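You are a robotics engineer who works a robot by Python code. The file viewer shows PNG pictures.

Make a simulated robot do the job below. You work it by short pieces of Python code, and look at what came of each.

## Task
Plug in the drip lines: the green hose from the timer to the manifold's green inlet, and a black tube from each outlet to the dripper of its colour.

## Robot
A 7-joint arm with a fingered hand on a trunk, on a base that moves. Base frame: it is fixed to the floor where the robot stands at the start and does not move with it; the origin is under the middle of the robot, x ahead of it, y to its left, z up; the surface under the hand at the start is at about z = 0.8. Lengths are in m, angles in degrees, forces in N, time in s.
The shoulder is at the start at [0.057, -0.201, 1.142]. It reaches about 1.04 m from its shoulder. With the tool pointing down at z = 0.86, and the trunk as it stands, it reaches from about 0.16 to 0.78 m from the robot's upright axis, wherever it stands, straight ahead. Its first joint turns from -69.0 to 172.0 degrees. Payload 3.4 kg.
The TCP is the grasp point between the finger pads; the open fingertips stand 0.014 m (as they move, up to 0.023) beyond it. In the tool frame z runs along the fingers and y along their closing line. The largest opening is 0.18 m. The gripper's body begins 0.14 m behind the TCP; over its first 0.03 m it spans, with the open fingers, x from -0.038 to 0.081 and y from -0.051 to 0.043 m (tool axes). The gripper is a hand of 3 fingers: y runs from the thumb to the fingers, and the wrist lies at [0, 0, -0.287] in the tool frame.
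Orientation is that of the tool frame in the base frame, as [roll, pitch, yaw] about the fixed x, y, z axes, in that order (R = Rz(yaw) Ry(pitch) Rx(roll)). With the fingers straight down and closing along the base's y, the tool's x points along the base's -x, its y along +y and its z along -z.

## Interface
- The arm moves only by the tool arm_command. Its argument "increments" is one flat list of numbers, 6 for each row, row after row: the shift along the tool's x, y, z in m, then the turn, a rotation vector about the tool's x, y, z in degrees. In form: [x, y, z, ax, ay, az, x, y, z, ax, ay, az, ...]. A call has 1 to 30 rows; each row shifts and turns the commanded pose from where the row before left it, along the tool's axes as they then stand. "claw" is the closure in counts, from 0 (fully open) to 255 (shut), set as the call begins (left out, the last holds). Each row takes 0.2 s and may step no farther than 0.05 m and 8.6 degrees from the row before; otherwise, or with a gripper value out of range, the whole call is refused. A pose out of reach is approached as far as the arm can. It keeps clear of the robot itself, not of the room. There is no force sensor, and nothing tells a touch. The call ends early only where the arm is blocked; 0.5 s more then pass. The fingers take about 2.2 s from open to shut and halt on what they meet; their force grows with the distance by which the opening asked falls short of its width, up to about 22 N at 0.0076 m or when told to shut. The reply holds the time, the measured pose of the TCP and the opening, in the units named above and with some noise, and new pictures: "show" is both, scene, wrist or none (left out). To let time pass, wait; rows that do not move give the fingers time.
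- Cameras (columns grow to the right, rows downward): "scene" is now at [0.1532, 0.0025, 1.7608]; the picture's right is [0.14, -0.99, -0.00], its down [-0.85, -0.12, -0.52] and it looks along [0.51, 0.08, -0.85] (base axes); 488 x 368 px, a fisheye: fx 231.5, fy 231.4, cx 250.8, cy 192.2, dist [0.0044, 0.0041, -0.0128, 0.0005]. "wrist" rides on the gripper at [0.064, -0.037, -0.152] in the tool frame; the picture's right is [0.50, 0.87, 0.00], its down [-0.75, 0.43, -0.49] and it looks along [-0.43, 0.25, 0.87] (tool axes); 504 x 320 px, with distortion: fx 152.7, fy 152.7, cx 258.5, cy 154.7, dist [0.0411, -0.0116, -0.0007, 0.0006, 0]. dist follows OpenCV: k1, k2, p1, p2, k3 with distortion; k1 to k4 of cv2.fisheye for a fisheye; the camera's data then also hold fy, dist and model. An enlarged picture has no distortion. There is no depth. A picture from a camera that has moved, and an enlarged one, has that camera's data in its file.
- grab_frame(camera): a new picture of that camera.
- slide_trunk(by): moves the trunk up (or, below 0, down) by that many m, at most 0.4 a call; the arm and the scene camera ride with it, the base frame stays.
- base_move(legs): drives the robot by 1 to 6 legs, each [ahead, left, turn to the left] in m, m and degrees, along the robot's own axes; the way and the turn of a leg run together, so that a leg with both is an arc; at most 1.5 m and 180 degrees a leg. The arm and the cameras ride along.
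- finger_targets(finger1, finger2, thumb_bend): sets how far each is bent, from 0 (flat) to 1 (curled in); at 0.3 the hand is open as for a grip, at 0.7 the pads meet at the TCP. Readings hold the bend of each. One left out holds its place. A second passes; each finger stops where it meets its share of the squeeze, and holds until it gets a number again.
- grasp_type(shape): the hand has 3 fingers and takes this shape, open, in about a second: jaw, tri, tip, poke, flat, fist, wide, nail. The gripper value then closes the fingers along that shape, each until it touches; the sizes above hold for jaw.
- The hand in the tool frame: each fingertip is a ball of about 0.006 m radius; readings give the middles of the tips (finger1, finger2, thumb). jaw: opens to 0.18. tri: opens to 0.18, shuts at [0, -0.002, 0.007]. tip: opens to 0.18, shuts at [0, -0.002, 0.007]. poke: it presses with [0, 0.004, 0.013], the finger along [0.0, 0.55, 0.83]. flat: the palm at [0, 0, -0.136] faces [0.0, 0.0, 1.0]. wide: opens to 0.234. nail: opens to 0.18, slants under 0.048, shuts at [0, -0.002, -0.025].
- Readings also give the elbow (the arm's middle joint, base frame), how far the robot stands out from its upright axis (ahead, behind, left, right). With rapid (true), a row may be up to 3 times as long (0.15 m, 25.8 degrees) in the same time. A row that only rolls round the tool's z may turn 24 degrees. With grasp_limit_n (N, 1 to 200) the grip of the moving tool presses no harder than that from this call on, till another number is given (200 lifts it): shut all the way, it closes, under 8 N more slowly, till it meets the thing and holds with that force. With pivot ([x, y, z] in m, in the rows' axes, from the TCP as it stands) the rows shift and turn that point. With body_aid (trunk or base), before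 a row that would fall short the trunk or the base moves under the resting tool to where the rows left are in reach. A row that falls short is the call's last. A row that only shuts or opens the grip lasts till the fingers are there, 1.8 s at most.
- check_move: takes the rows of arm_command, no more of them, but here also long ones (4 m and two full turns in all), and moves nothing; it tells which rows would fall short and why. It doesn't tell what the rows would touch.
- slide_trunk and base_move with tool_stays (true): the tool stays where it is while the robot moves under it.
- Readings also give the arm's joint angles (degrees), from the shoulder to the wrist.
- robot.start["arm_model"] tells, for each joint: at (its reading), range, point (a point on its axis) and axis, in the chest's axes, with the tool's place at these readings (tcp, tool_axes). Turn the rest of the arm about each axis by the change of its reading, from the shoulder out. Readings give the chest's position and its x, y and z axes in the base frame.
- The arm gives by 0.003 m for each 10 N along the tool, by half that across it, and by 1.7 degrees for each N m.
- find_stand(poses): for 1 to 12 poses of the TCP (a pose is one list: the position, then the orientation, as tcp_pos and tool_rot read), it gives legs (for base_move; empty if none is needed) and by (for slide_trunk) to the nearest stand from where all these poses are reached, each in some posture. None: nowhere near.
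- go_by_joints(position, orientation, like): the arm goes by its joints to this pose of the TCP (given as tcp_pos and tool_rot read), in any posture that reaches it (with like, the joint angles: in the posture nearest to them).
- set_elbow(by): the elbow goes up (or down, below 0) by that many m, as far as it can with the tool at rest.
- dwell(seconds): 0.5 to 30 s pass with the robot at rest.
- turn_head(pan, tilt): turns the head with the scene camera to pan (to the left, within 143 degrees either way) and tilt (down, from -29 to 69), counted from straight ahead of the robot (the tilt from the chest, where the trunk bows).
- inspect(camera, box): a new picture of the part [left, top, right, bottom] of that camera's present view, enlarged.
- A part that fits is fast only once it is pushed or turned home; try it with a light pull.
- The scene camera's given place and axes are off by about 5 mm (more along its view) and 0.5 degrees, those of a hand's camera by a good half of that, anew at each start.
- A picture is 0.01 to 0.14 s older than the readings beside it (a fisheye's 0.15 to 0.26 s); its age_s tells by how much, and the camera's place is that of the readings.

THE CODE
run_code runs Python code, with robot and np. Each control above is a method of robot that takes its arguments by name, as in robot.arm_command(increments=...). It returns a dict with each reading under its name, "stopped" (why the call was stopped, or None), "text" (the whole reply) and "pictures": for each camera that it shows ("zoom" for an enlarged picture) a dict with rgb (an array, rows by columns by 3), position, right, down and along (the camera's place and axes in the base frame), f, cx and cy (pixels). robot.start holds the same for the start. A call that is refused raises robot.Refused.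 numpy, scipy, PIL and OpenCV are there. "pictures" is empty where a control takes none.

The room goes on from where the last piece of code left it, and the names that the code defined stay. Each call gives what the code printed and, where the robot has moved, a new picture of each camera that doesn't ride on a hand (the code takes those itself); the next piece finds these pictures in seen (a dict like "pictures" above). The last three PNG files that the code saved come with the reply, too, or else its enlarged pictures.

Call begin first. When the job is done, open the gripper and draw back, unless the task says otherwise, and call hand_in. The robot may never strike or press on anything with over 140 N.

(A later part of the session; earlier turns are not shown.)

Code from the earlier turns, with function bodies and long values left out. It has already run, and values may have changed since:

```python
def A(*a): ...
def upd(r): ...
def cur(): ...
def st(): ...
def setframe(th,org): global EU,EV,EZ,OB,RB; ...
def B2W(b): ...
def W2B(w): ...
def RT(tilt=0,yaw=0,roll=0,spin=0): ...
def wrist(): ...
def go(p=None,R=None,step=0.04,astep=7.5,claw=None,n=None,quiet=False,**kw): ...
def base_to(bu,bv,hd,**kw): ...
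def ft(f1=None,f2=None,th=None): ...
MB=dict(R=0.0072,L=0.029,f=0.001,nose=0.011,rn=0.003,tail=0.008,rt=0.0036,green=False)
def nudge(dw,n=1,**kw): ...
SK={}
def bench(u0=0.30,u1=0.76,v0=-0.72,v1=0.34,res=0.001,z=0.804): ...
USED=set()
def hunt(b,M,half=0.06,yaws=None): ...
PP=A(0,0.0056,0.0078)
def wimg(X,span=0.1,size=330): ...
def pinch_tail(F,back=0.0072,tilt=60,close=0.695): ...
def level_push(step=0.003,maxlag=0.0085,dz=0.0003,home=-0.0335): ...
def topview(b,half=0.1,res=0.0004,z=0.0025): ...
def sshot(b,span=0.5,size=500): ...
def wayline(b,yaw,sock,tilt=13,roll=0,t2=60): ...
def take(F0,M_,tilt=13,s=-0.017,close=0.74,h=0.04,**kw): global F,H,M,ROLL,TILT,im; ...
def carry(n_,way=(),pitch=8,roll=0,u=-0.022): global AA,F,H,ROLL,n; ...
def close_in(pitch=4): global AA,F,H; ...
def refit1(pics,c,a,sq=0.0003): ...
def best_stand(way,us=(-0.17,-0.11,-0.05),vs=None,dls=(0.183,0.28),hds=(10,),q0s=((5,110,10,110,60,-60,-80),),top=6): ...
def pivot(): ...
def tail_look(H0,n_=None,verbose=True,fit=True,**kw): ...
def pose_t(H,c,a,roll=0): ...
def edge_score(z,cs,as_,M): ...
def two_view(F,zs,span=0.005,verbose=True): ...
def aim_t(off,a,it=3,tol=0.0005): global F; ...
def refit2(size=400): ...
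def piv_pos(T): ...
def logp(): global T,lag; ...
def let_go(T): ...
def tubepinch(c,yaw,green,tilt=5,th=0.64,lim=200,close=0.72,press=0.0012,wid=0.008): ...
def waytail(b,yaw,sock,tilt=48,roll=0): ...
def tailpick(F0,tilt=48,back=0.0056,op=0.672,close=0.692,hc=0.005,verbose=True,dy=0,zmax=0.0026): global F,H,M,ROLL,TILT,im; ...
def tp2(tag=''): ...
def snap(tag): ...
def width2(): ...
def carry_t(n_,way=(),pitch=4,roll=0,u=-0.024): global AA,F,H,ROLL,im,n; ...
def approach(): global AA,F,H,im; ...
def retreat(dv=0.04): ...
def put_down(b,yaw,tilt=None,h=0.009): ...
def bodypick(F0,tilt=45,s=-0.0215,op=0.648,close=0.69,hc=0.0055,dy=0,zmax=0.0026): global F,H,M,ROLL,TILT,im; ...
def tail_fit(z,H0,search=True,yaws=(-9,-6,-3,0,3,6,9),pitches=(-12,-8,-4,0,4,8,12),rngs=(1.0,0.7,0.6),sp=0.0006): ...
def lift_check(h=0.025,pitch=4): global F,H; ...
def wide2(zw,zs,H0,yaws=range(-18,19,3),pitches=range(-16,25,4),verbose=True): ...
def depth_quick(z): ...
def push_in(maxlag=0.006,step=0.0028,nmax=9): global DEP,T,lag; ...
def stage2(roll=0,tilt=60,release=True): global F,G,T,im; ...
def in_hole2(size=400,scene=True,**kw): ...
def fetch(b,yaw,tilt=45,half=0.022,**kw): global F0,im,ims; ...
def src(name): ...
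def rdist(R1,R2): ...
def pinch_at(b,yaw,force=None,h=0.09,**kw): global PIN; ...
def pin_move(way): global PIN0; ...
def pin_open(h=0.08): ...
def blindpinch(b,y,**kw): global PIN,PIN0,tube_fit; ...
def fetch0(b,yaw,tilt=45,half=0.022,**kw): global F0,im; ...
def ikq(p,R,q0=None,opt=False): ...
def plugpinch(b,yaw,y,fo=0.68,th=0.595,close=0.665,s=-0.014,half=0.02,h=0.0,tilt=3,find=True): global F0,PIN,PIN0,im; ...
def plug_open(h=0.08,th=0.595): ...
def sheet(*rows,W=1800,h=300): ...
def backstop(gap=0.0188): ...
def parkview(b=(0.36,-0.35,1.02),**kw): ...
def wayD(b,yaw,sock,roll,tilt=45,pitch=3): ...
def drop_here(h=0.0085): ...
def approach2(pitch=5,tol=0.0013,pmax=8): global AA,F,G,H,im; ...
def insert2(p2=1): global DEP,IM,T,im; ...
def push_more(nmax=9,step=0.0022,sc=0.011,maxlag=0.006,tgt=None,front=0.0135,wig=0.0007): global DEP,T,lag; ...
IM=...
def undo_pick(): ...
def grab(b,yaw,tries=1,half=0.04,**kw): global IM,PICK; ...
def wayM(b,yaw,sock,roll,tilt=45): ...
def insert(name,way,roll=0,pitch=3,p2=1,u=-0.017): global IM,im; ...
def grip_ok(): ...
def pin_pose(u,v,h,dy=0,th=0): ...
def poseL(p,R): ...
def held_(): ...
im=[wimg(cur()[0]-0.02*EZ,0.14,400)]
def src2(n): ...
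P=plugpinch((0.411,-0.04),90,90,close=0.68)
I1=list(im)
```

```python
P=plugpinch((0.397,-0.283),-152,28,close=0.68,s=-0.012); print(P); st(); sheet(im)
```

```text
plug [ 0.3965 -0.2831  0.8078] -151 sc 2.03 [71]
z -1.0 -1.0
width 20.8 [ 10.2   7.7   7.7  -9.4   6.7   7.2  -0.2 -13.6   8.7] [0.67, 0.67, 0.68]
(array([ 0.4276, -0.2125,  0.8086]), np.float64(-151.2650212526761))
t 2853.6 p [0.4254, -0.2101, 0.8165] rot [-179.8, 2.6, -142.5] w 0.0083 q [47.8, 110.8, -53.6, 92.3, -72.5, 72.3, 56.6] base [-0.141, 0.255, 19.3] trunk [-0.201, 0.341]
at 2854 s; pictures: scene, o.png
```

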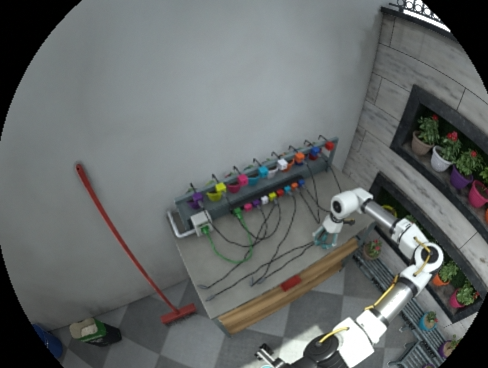

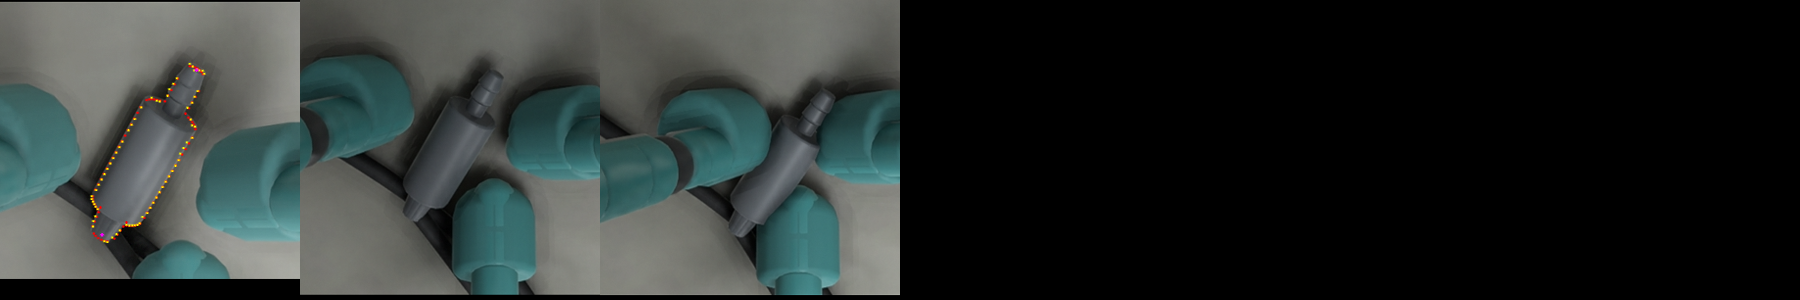

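```python
ok=pin_move([(0.396,-0.286,0.015,5),(0.395,-0.31,0.015,45),(0.395,-0.345,0.012,60),(0.41,-0.30,0.015,75),(0.45,-0.262,0.018,95),(0.52,-0.235,0.02,108)])
a=bench()
if ok: ok=pin_move([(0.598,-0.213,0.016,113),(0.588,-0.205,0.006,113),(0.588,-0.205,0.0003,113)])
st(); sheet([wimg(cur()[0],0.14,400),a],[bench()],h=400)
```

```text
True width 21.4
True width 20.7
True width 20.4
True width 20.1
True width 20.1
True width 20.8
True width 21.2
True width 21.2
True width 22.9
t 2864.2 p [0.6125, -0.1147, 0.8163] rot [179.9, 2.5, -29.3] w 0.0095 q [73.6, 64.0, -38.0, 56.0, -114.5, 106.9, -57.9] base [-0.141, 0.255, 19.3] trunk [-0.201, 0.341]
at 2864 s; pictures: scene, o.png
```

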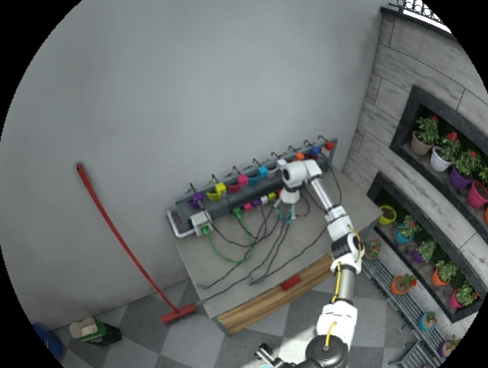

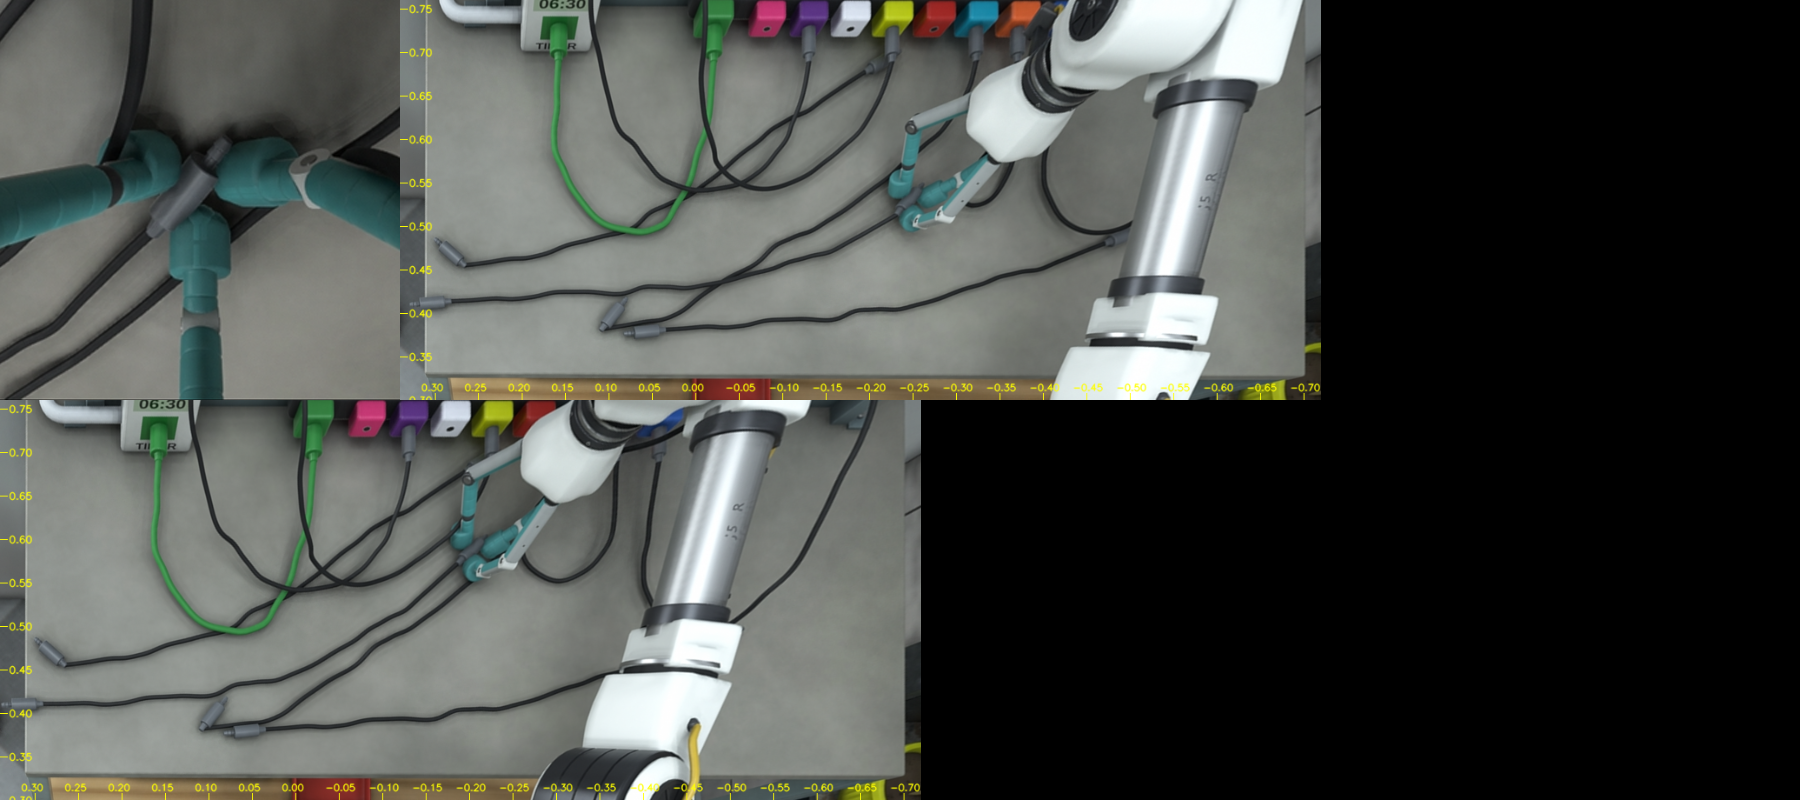

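```python
w=wrist(); print(W2B(w['position']))
sheet([w['rgb'],sshot((0.6,-0.28,0.92),0.4,600),sshot((0.41,0.3,0.81),0.1,300)],h=560,W=1900)
```

```text
[ 0.6651 -0.2221  0.9639]
at 2864 s; pictures: o.png
```

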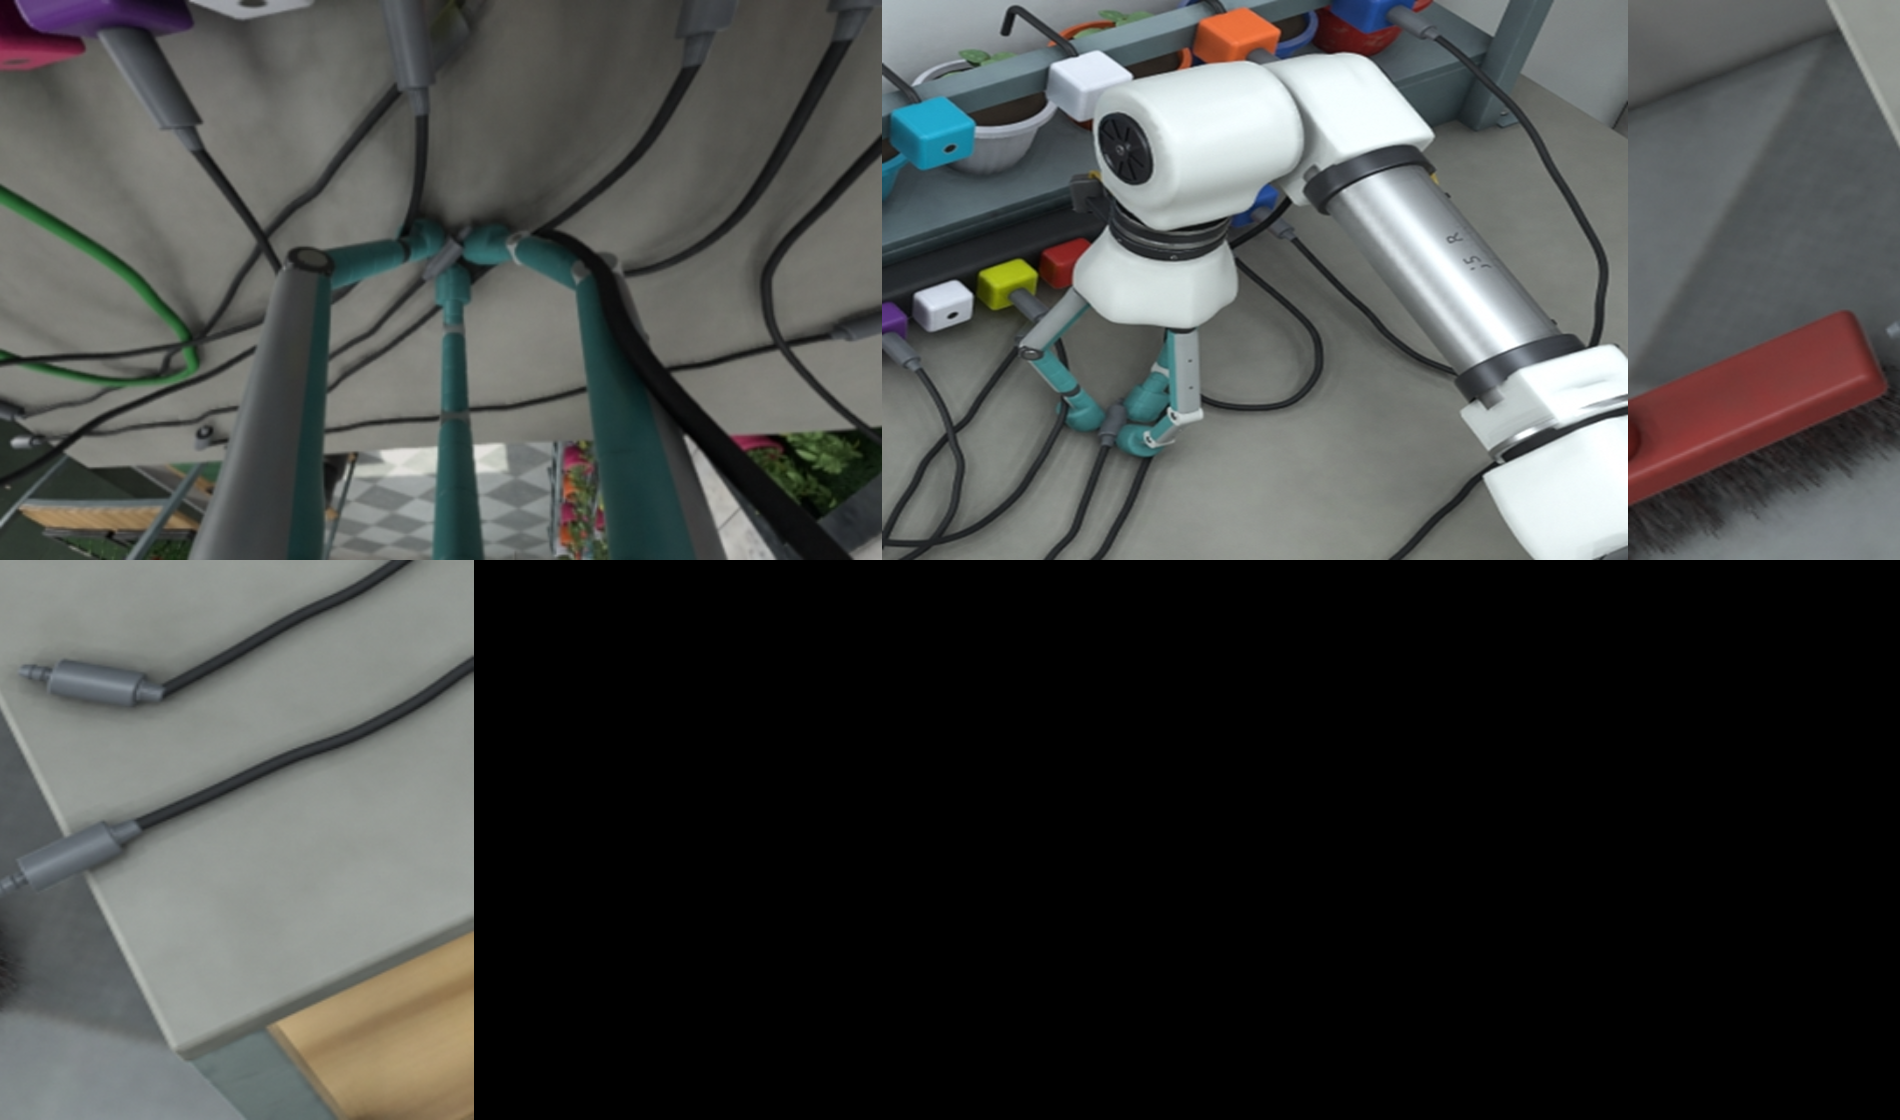

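```python
ft(None,None,0.61); R=cur()[1]; nudge(R@A(0,0.002,0)+0.001*EZ); nudge(0.02*EZ,2); nudge(0.03*EZ-0.04*EU,3); nudge(0.05*EZ-0.06*EU+0.04*EV,3)
r=go(B2W([0.46,-0.10,0.97]),RT(20,20,0,-90),step=0.03); st()
sheet([wrist()['rgb'],sshot((0.6,-0.28,0.92),0.4,600)],[bench()],h=470,W=1900)
```

```text
t 2872.5 p [0.4711, -0.0259, 0.9715] rot [-160.1, 0.3, -61.4] w 0.0179 q [66.7, 96.8, -35.2, 105.8, -81.3, 88.7, 2.9] base [-0.141, 0.255, 19.3] trunk [-0.201, 0.341]
at 2872 s; pictures: scene, o.png
```

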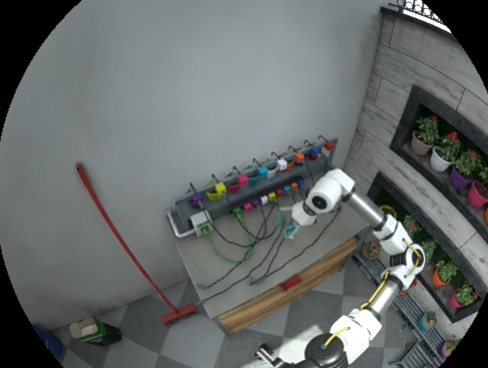

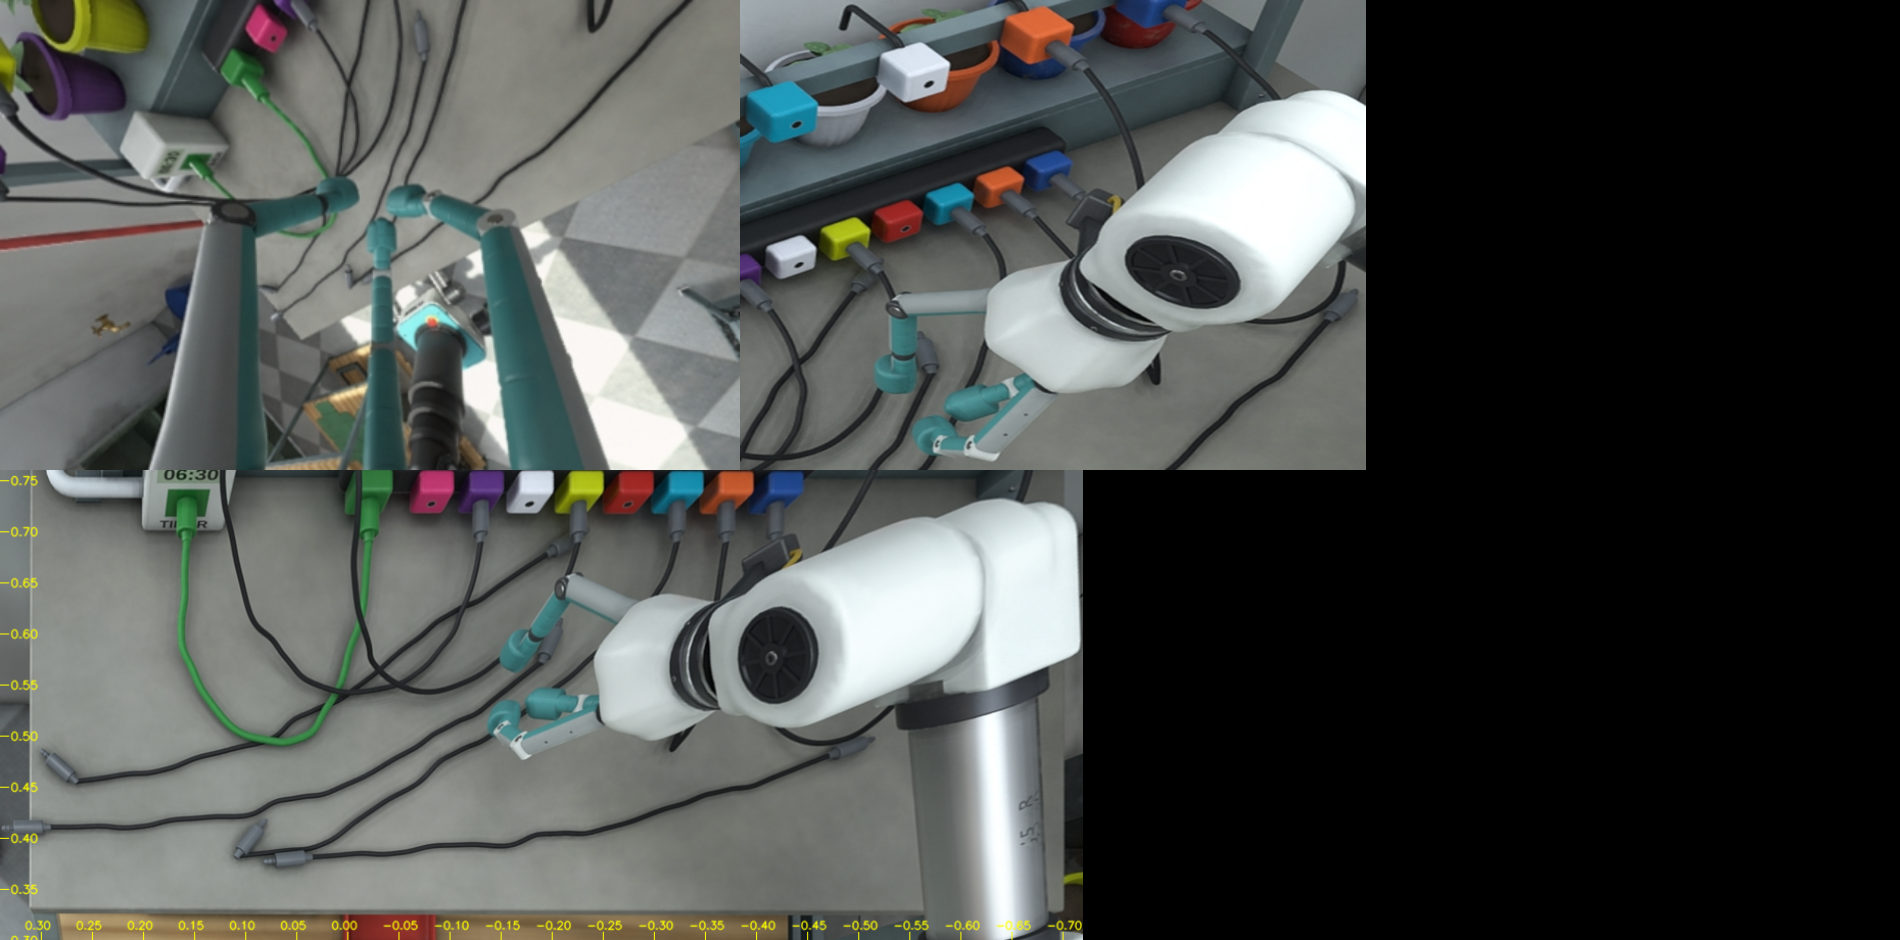

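```python
r=robot.set_elbow(by=0.12); upd(r); st()
ft(0.62,0.62,0.56)
r=go(B2W([0.555,-0.18,0.885]),RT(45,-28,0,-90),step=0.03); st()
F_=hunt((0.592,-0.198),MB,0.025,range(-50,0,5))
sheet([wimg(B2W([0.585,-0.198,0.81]),0.16,500),F_['img']],h=500)
```

```text
t 2874.0 p [0.4711, -0.0259, 0.9714] rot [-160.3, 0.1, -61.3] w 0.0179 q [35.4, 115.6, -21.7, 106.7, -65.4, 68.0, -3.6] base [-0.141, 0.2551, 19.3] trunk [-0.201, 0.341]
t 2877.0 p [0.5757, -0.091, 0.8876] rot [-134.9, 0.4, -109.0] w 0.0397 q [13.8, 113.3, -12.4, 115.7, -119.5, 55.0, 80.4] base [-0.1408, 0.255, 19.3] trunk [-0.201, 0.341]
hunt [ 0.605 -0.205  0.809] -25 1.0
at 2877 s; pictures: scene, o.png
```

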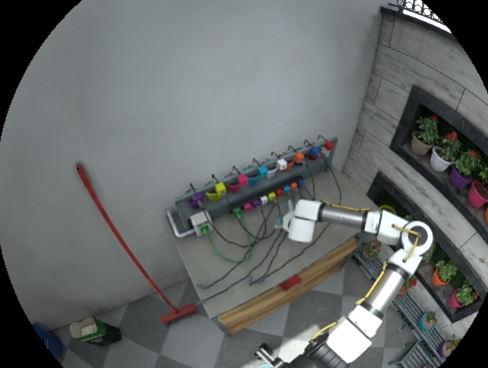

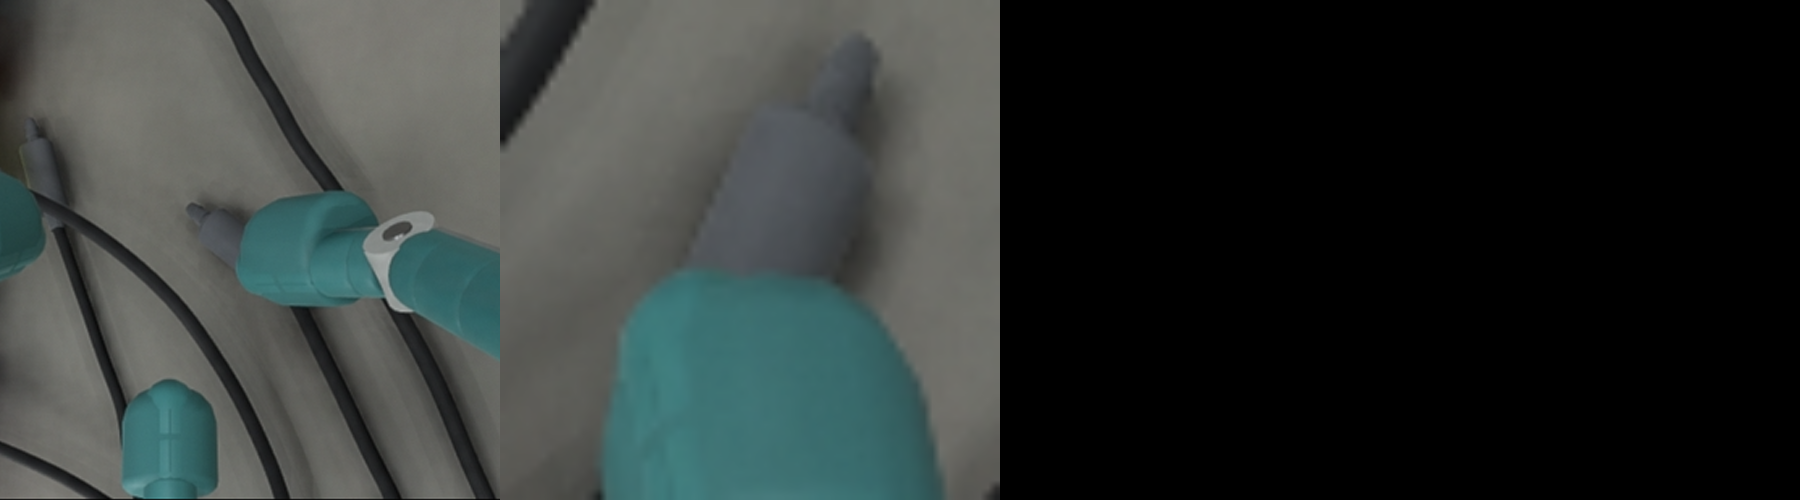

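```python
r=go(B2W([0.56,-0.215,0.875]),RT(45,-28,0,-90),step=0.03)
F_=hunt((0.592,-0.198),MB,0.025,range(-50,0,5))
sheet([wimg(B2W([0.585,-0.198,0.81]),0.16,500),bench(0.5,0.7,-0.3,-0.1,0.0004)],h=500)
```

```text
hunt [ 0.601 -0.205  0.809] -25 1.66
at 2878 s; pictures: scene, o.png
```

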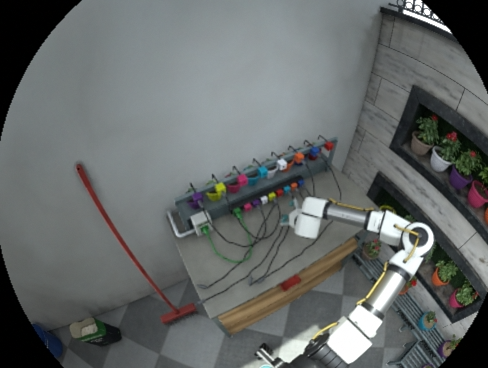

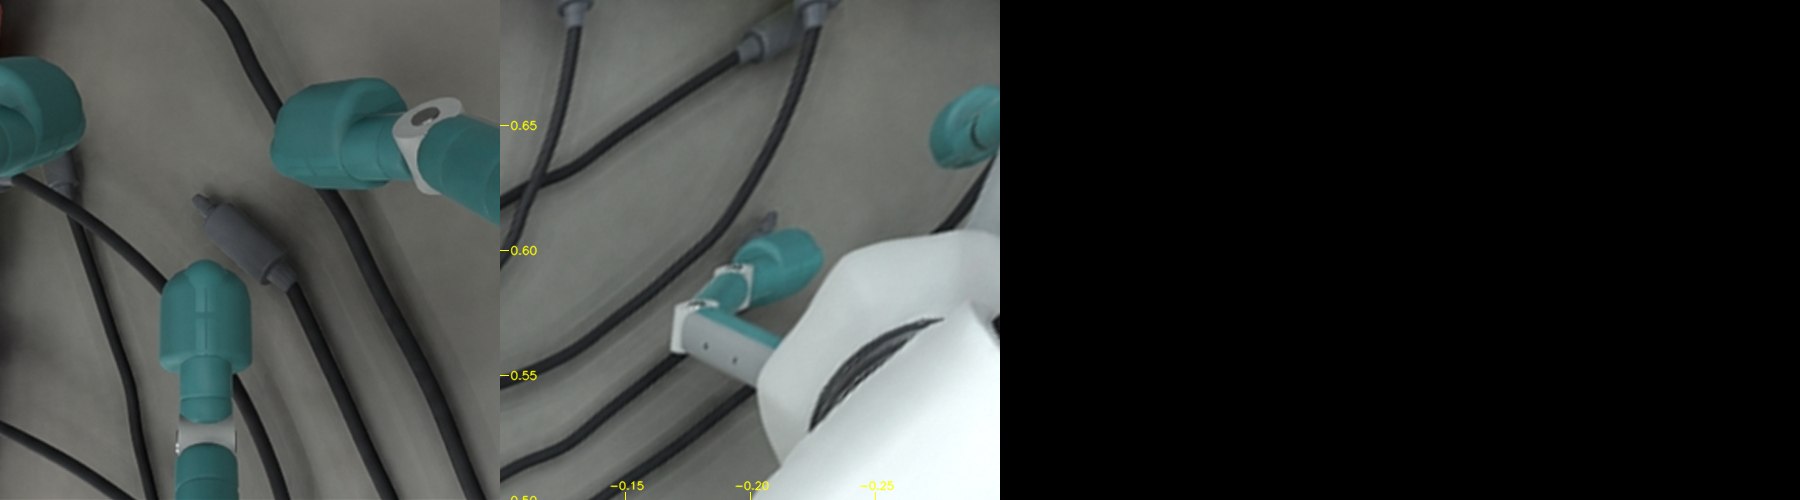

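```python
ok=grab((0.588,-0.199),-25,tries=2,tilt=45,s=-0.021,th=0.56,half=0.02); print(ok); st(); sheet(IM)
```

```text
hunt [ 0.6   -0.204  0.809] -25 1.71
bodypick err mm: s 0.0 y -0.4 z 1.7 [73] plug z 5.9 [[0.0165, 0.0095, 0.0064], [-0.0169, 0.0099, 0.0069]]
   now s -0.1 y -0.2 z 2.2 [[0.0169, 0.0093, 0.0081], [-0.0168, 0.0097, 0.0077]]
   now s -0.3 y -0.3 z 1.4 [[0.0174, 0.0088, 0.0061], [-0.0171, 0.0085, 0.0059]]
a [ 10.6   6.8   7.4 -12.4   6.5   6.5   0.1 -37.5   6.5] [0.67, 0.67, 0.56]
b z 815.1 [ 11.    4.    8.2 -11.    3.6   7.7   0.1 -37.5   6.5] [0.68, 0.68, 0.56]
2889.4  ang [-25.3   1.5] inhand [-1.1 46.4] e [-7.7 -1.   0.2] [49] rms 0.84 sc 1.98 piv [0.2 7.6 9. ]
width 22.1 [ 11.3   7.    9.2 -10.8   8.2   8.8   0.1 -37.5   6.5] [0.67, 0.67, 0.56]
True
t 2889.4 p [0.6078, -0.1024, 0.827] rot [-132.2, 0.1, -105.3] w 0.0319 q [11.1, 105.6, -13.8, 112.2, -130.9, 50.6, 79.5] base [-0.1409, 0.255, 19.3] trunk [-0.196, 0.346]
at 2889 s; pictures: scene, o.png
```

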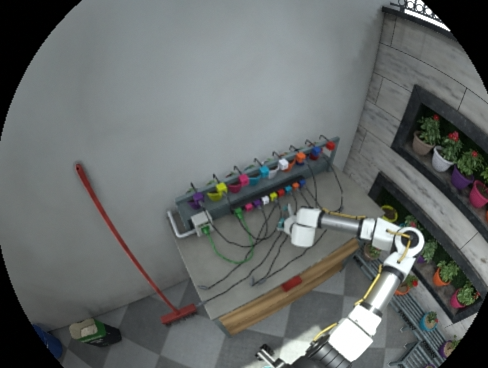

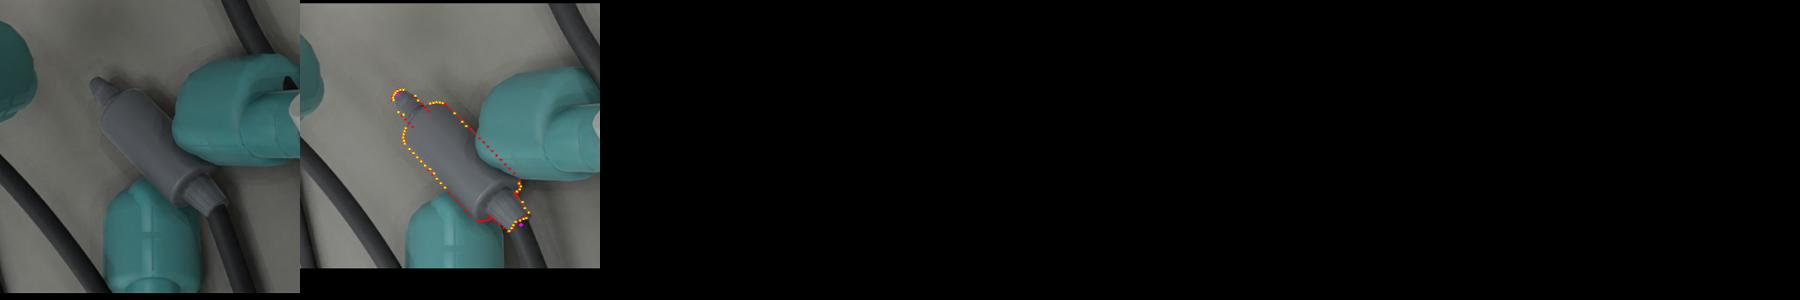

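```python
ok=insert('Mred',way=[([0.635,-0.235,0.838],-15,3,-3)],roll=-6,pitch=3,p2=1); print(ok); st(); sheet(IM)
```

```text
True width 22.2 [7.6, 110.8, -25.5, 89.2, -80.3, 13.8, 8.3]
2891.9 holes 3 True tip [-19.1   1.5  -0.9] ang [0.4 1.9] inhand [-0.6 47.3] e [-7.7 -1.3  0.4] [48] rms 0.64 sc 1.77 piv [0.3 7.9 8.6]
two views: t [ 2.  -0.5] sc 1.88 [47, 43] rms 0.72 tip [-18.1   1.9  -2.1] [0.2 2.6] e [-6.7 -0.7 -1.2] sd [0.07 0.04 0.09 0.18 0.27]
 [ 11.4   7.6   8.3 -10.8   8.2   8.8   0.1 -37.5   6.5] [0.67, 0.67, 0.56]
  aim [-4.  -1.1 -1.9] [-0.3  0.7] 3 True
two views: t [0.5 1.5] sc 1.73 [45, 29] rms 0.80 tip [-4.  -1.2 -2. ] [-0.6  1. ] e [-6.7 -0.7 -1.5] sd [0.08 0.05 0.12 0.17 0.27]
two views: t [0.5 0.5] sc 1.69 [48, 24] rms 0.79 tip [-3.4 -0.3  0.4] [-1.3  2.7] e [-6.8 -0.4 -2.3] sd [0.08 0.05 0.11 0.19 0.31]
 [ 11.4   7.6   8.3 -10.8   8.2   8.8   0.1 -37.5   6.5] [0.67, 0.67, 0.56]
  cmd 2.2 lag 0.5 piv [-29.5   1.3   1.1] [ 11.   9.   9. -12.   8.  10.] depth [1.5 3.5 0.  4. ]
  cmd 4.4 lag 1.0 piv [-28.8   0.4   0.2] [ 11.   9.   9. -11.  10.   9.] depth [1.3 3.5 2.  1. ]
  cmd 6.6 lag 0.7 piv [-26.4   0.8   2.4] [ 11.   9.   9. -11.  10.   9.] depth [1.6 7.  0.  4. ]
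  cmd 8.8 lag 1.7 piv [-25.3  -0.1   1.9] [ 11.   9.   9. -12.  11.   9.] depth [1.4 6.5 4.  1. ]
True
t 2898.7 p [0.7077, -0.1453, 0.8586] rot [-132.9, -6.1, -80.7] w 0.0345 q [-1.9, 108.1, -11.8, 83.2, -78.1, 20.8, 4.2] base [-0.141, 0.255, 19.3] trunk [-0.196, 0.346]
at 2899 s; pictures: scene, o.png
```

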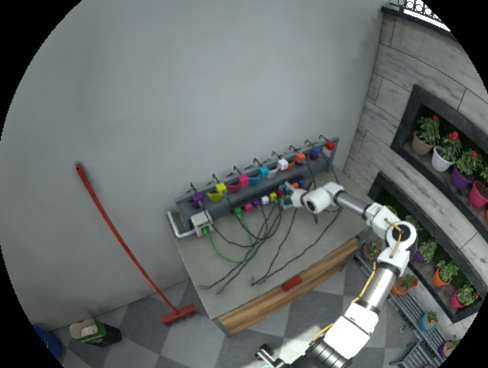

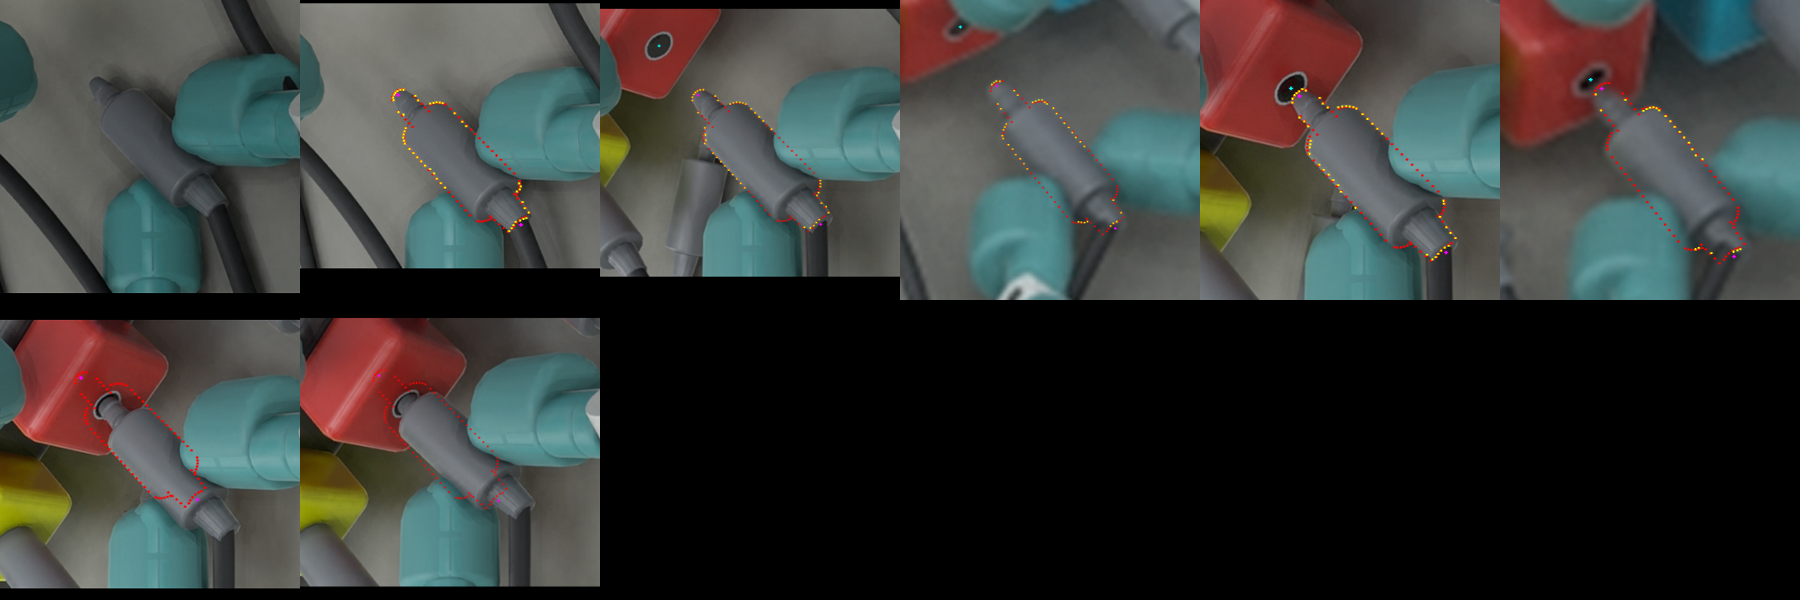

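```python
R=RT(60,0,-6,-90); X=SK['Mred']+RB@A(-0.052,0,0.008); print(ikq(X-R@PP,R)[0].round())
G=stage2(roll=-6); st(); sheet(im)
```

```text
[  31.  103.  -41.   93. -115.   12.   33.]
in hole [2.1 7.  2.  4. ] [41, 39] rms 0.83 gap 5.3 tip [ 6.4 -0.6  0.7] [1.1 3.2]
pinch err [-0.6  0.2 -0.2] 2
 [ 11.2   5.7   5.8 -10.5   5.1   7.4  -0.5 -36.    6.9] [0.68, 0.68, 0.57]
  cmd 2.8 lag 1.9 piv [-37.9   2.   -1.6] [  7.   5.   8. -11.   5.   8.] depth [ 1.4  8.  -4.   1. ]
  cmd 3.8 lag 3.0 piv [-38.   -2.    0.4] [10.  4.  8. -8.  6.  8.] depth [ 1.4  9.   2.  -2. ]
  cmd 6.6 lag 3.7 piv [-36.7   1.4   1.4] [  8.   6.   6. -11.   3.   7.] depth [ 1.4  8.   0.  -2. ]
  cmd 9.4 lag 4.1 piv [-34.8  -0.6  -1.4] [  8.  10.   7. -12.   4.   8.] depth [1.4 8.  4.  4. ]
in hole [2.1 8.  0.  1. ] [45, 36] rms 0.85 gap 4.8 tip [ 7.  -0.8  0.4] [-0.6  0.4]
t 2914.9 p [0.6837, -0.1495, 0.8564] rot [-120.2, -6.1, -81.3] w 0.032 q [24.5, 104.5, -34.7, 93.5, -118.9, 11.8, 39.3] base [-0.141, 0.255, 19.3] trunk [-0.196, 0.346]
at 2915 s; pictures: scene, o.png
```

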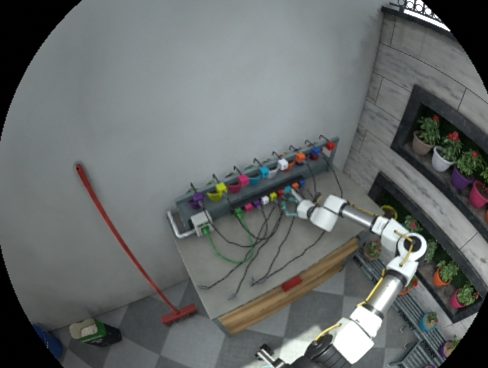

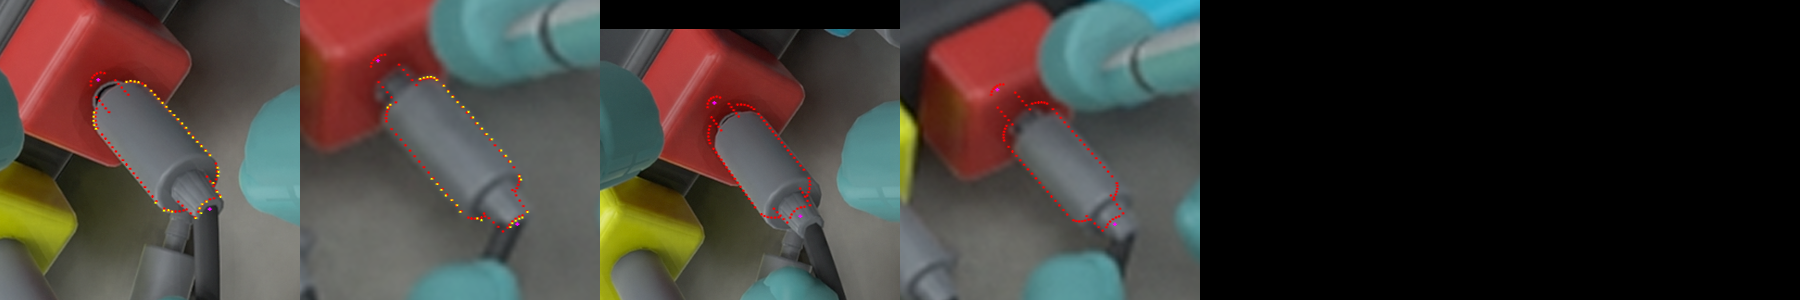

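```python
G=stage2(roll=-6,release=False); st(); sheet(im)
```

```text
in hole [2.2 7.5 0.  1. ] [44, 37] rms 0.89 gap 5.1 tip [ 6.7 -0.7  0.5] [-0.6  0.2]
pinch err [ 0.3  0.1 -0.3] 1
 [  7.    3.8   8.2  -8.1   4.9   8.3  -0.5 -36.    6.9] [0.69, 0.69, 0.57]
  cmd 2.8 lag 1.7 piv [-39.   -2.5   0.3] [ 9.  4.  8. -6.  6.  8.] depth [1.4 9.5 4.  4. ]
  cmd 3.8 lag 1.9 piv [-39.4  -1.2  -1.4] [10.  7.  8. -6.  7.  7.] depth [1.3 7.5 4.  1. ]
  cmd 6.6 lag 1.2 piv [-35.5   2.5   0.7] [  7.   5.   5. -10.   4.   7.] depth [ 1.5 10.  -4.   4. ]
  cmd 9.4 lag 4.6 piv [-35.9  -2.5  -1.5] [10.  4.  8. -6.  7.  7.] depth [ 1.2 10.   4.   4. ]
  cmd 10.4 lag 5.5 piv [-35.6  -2.7  -0.1] [10.  4.  8. -5.  6.  6.] depth [ 1.4 10.   4.   4. ]
  cmd 11.4 lag 3.5 piv [-32.9  -0.9   0.9] [11.  4.  8. -5.  6.  6.] depth [ 1.4 12.5  2.   1. ]
  cmd 14.2 lag 5.2 piv [-31.6  -0.1   0.6] [10.  4.  8. -5.  6.  6.] depth [ 1.5 12.5  2.  -2. ]
in hole [ 2. 12. -4.  1.] [37, 43] rms 0.81 gap 0.7 tip [11.1 -0.3  0.7] [-2.5  0.5]
t 2927.8 p [0.6871, -0.1422, 0.8586] rot [-119.6, -5.8, -81.3] w 0.0323 q [26.5, 103.2, -34.9, 94.0, -120.6, 13.2, 40.0] base [-0.141, 0.2549, 19.3] trunk [-0.196, 0.346]
at 2928 s; pictures: scene, o.png
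```

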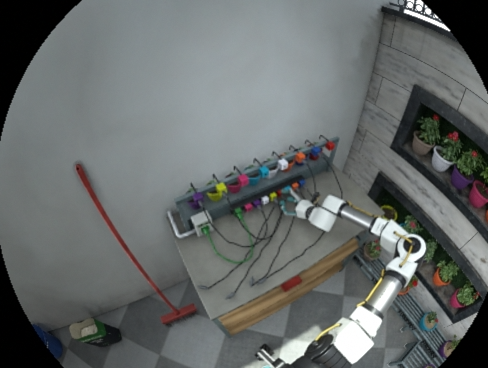

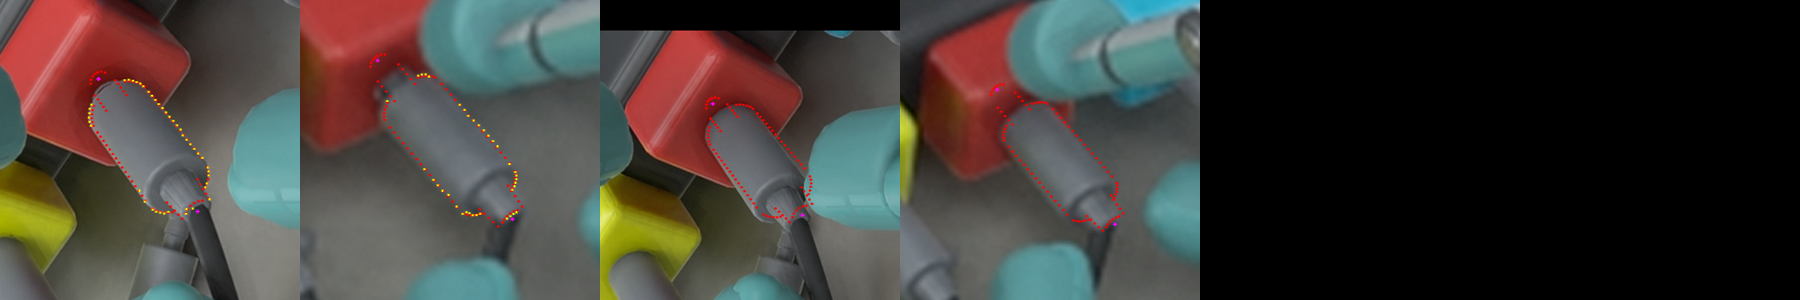

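```python
nudge(-0.008*EU+0.004*EZ-0.002*EV,2)
G=in_hole2(size=450); sheet([G['img'],sshot(W2B(SK['Mred']-0.015*EU),0.05,450)],h=450)
```

```text
in hole [ 2.3 12.  -4.   1. ] [47, 35] rms 0.87 gap -0.2 tip [11.9 -0.7  1.5] [-4.1  3.8]
at 2928 s; pictures: scene, o.png
```

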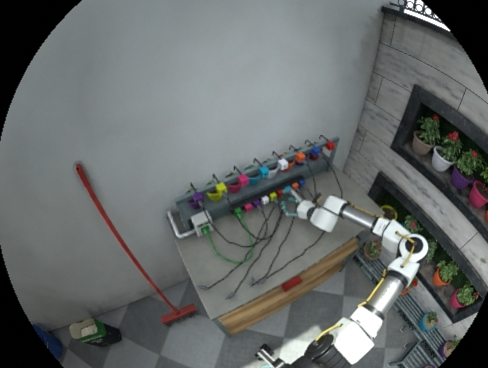

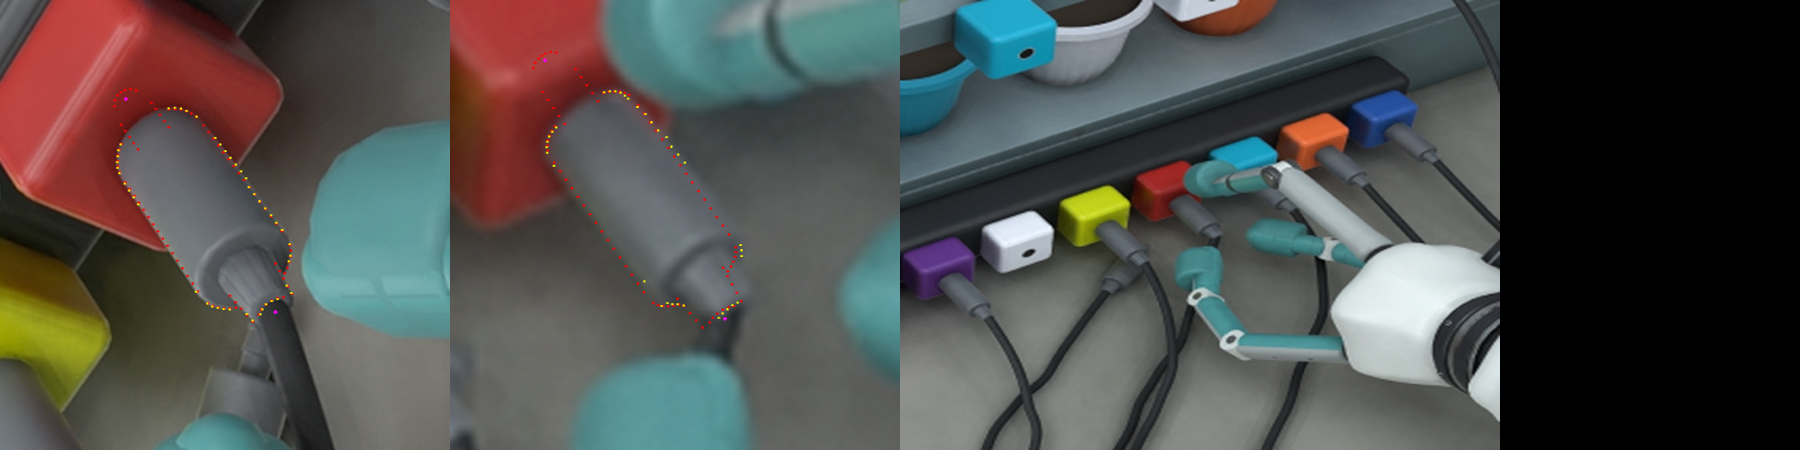

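```python
USED.add('Mred')
nudge(-0.015*EU+0.05*EZ,3); nudge(-0.06*EU+0.07*EZ+0.02*EV,3)
r=go(B2W([0.50,-0.18,1.04]),RT(50,0,0,-90),step=0.03); st()
r=go(B2W([0.45,-0.25,1.08]),RT(50,10,0,-90),step=0.03); st()
sheet([bench(0.3,0.76,-0.55,0.34,0.0005)],h=900,W=1900)
```

```text
OFF by 0.0543 m 6.5 deg time: 2933.3 | tcp_pos: [0.5619, -0.1199, 1.0089] | tool_rot: [-124.1, -2.5, -80.2] | width: 0.0323 | shape: fingers | bend: [0.65, 0.65, 0.57] | fingertips: [[0.0164, 0.0093, 0.0063], [-0.0148, 0.0087, 0.0072], 
t 2933.3 p [0.5619, -0.1199, 1.0089] rot [-124.1, -2.5, -80.2] w 0.0323 q [21.5, 147.5, -37.5, 117.6, -149.9, -2.5, 105.9] base [-0.141, 0.255, 19.3] trunk [-0.196, 0.346]
OFF by 0.1094 m 9.9 deg time: 2934.2 | tcp_pos: [0.5538, -0.1268, 1.0137] | tool_rot: [-124.5, -1.8, -79.3] | width: 0.0323 | shape: fingers | bend: [0.65, 0.65, 0.57] | fingertips: [[0.0164, 0.0093, 0.0063], [-0.0148, 0.0087, 0.0072], 
t 2934.2 p [0.5538, -0.1268, 1.0137] rot [-124.5, -1.8, -79.3] w 0.0323 q [24.0, 147.5, -38.5, 119.1, -162.8, -3.5, 118.0] base [-0.1409, 0.255, 19.3] trunk [-0.196, 0.346]
at 2934 s; pictures: scene, o.png
```

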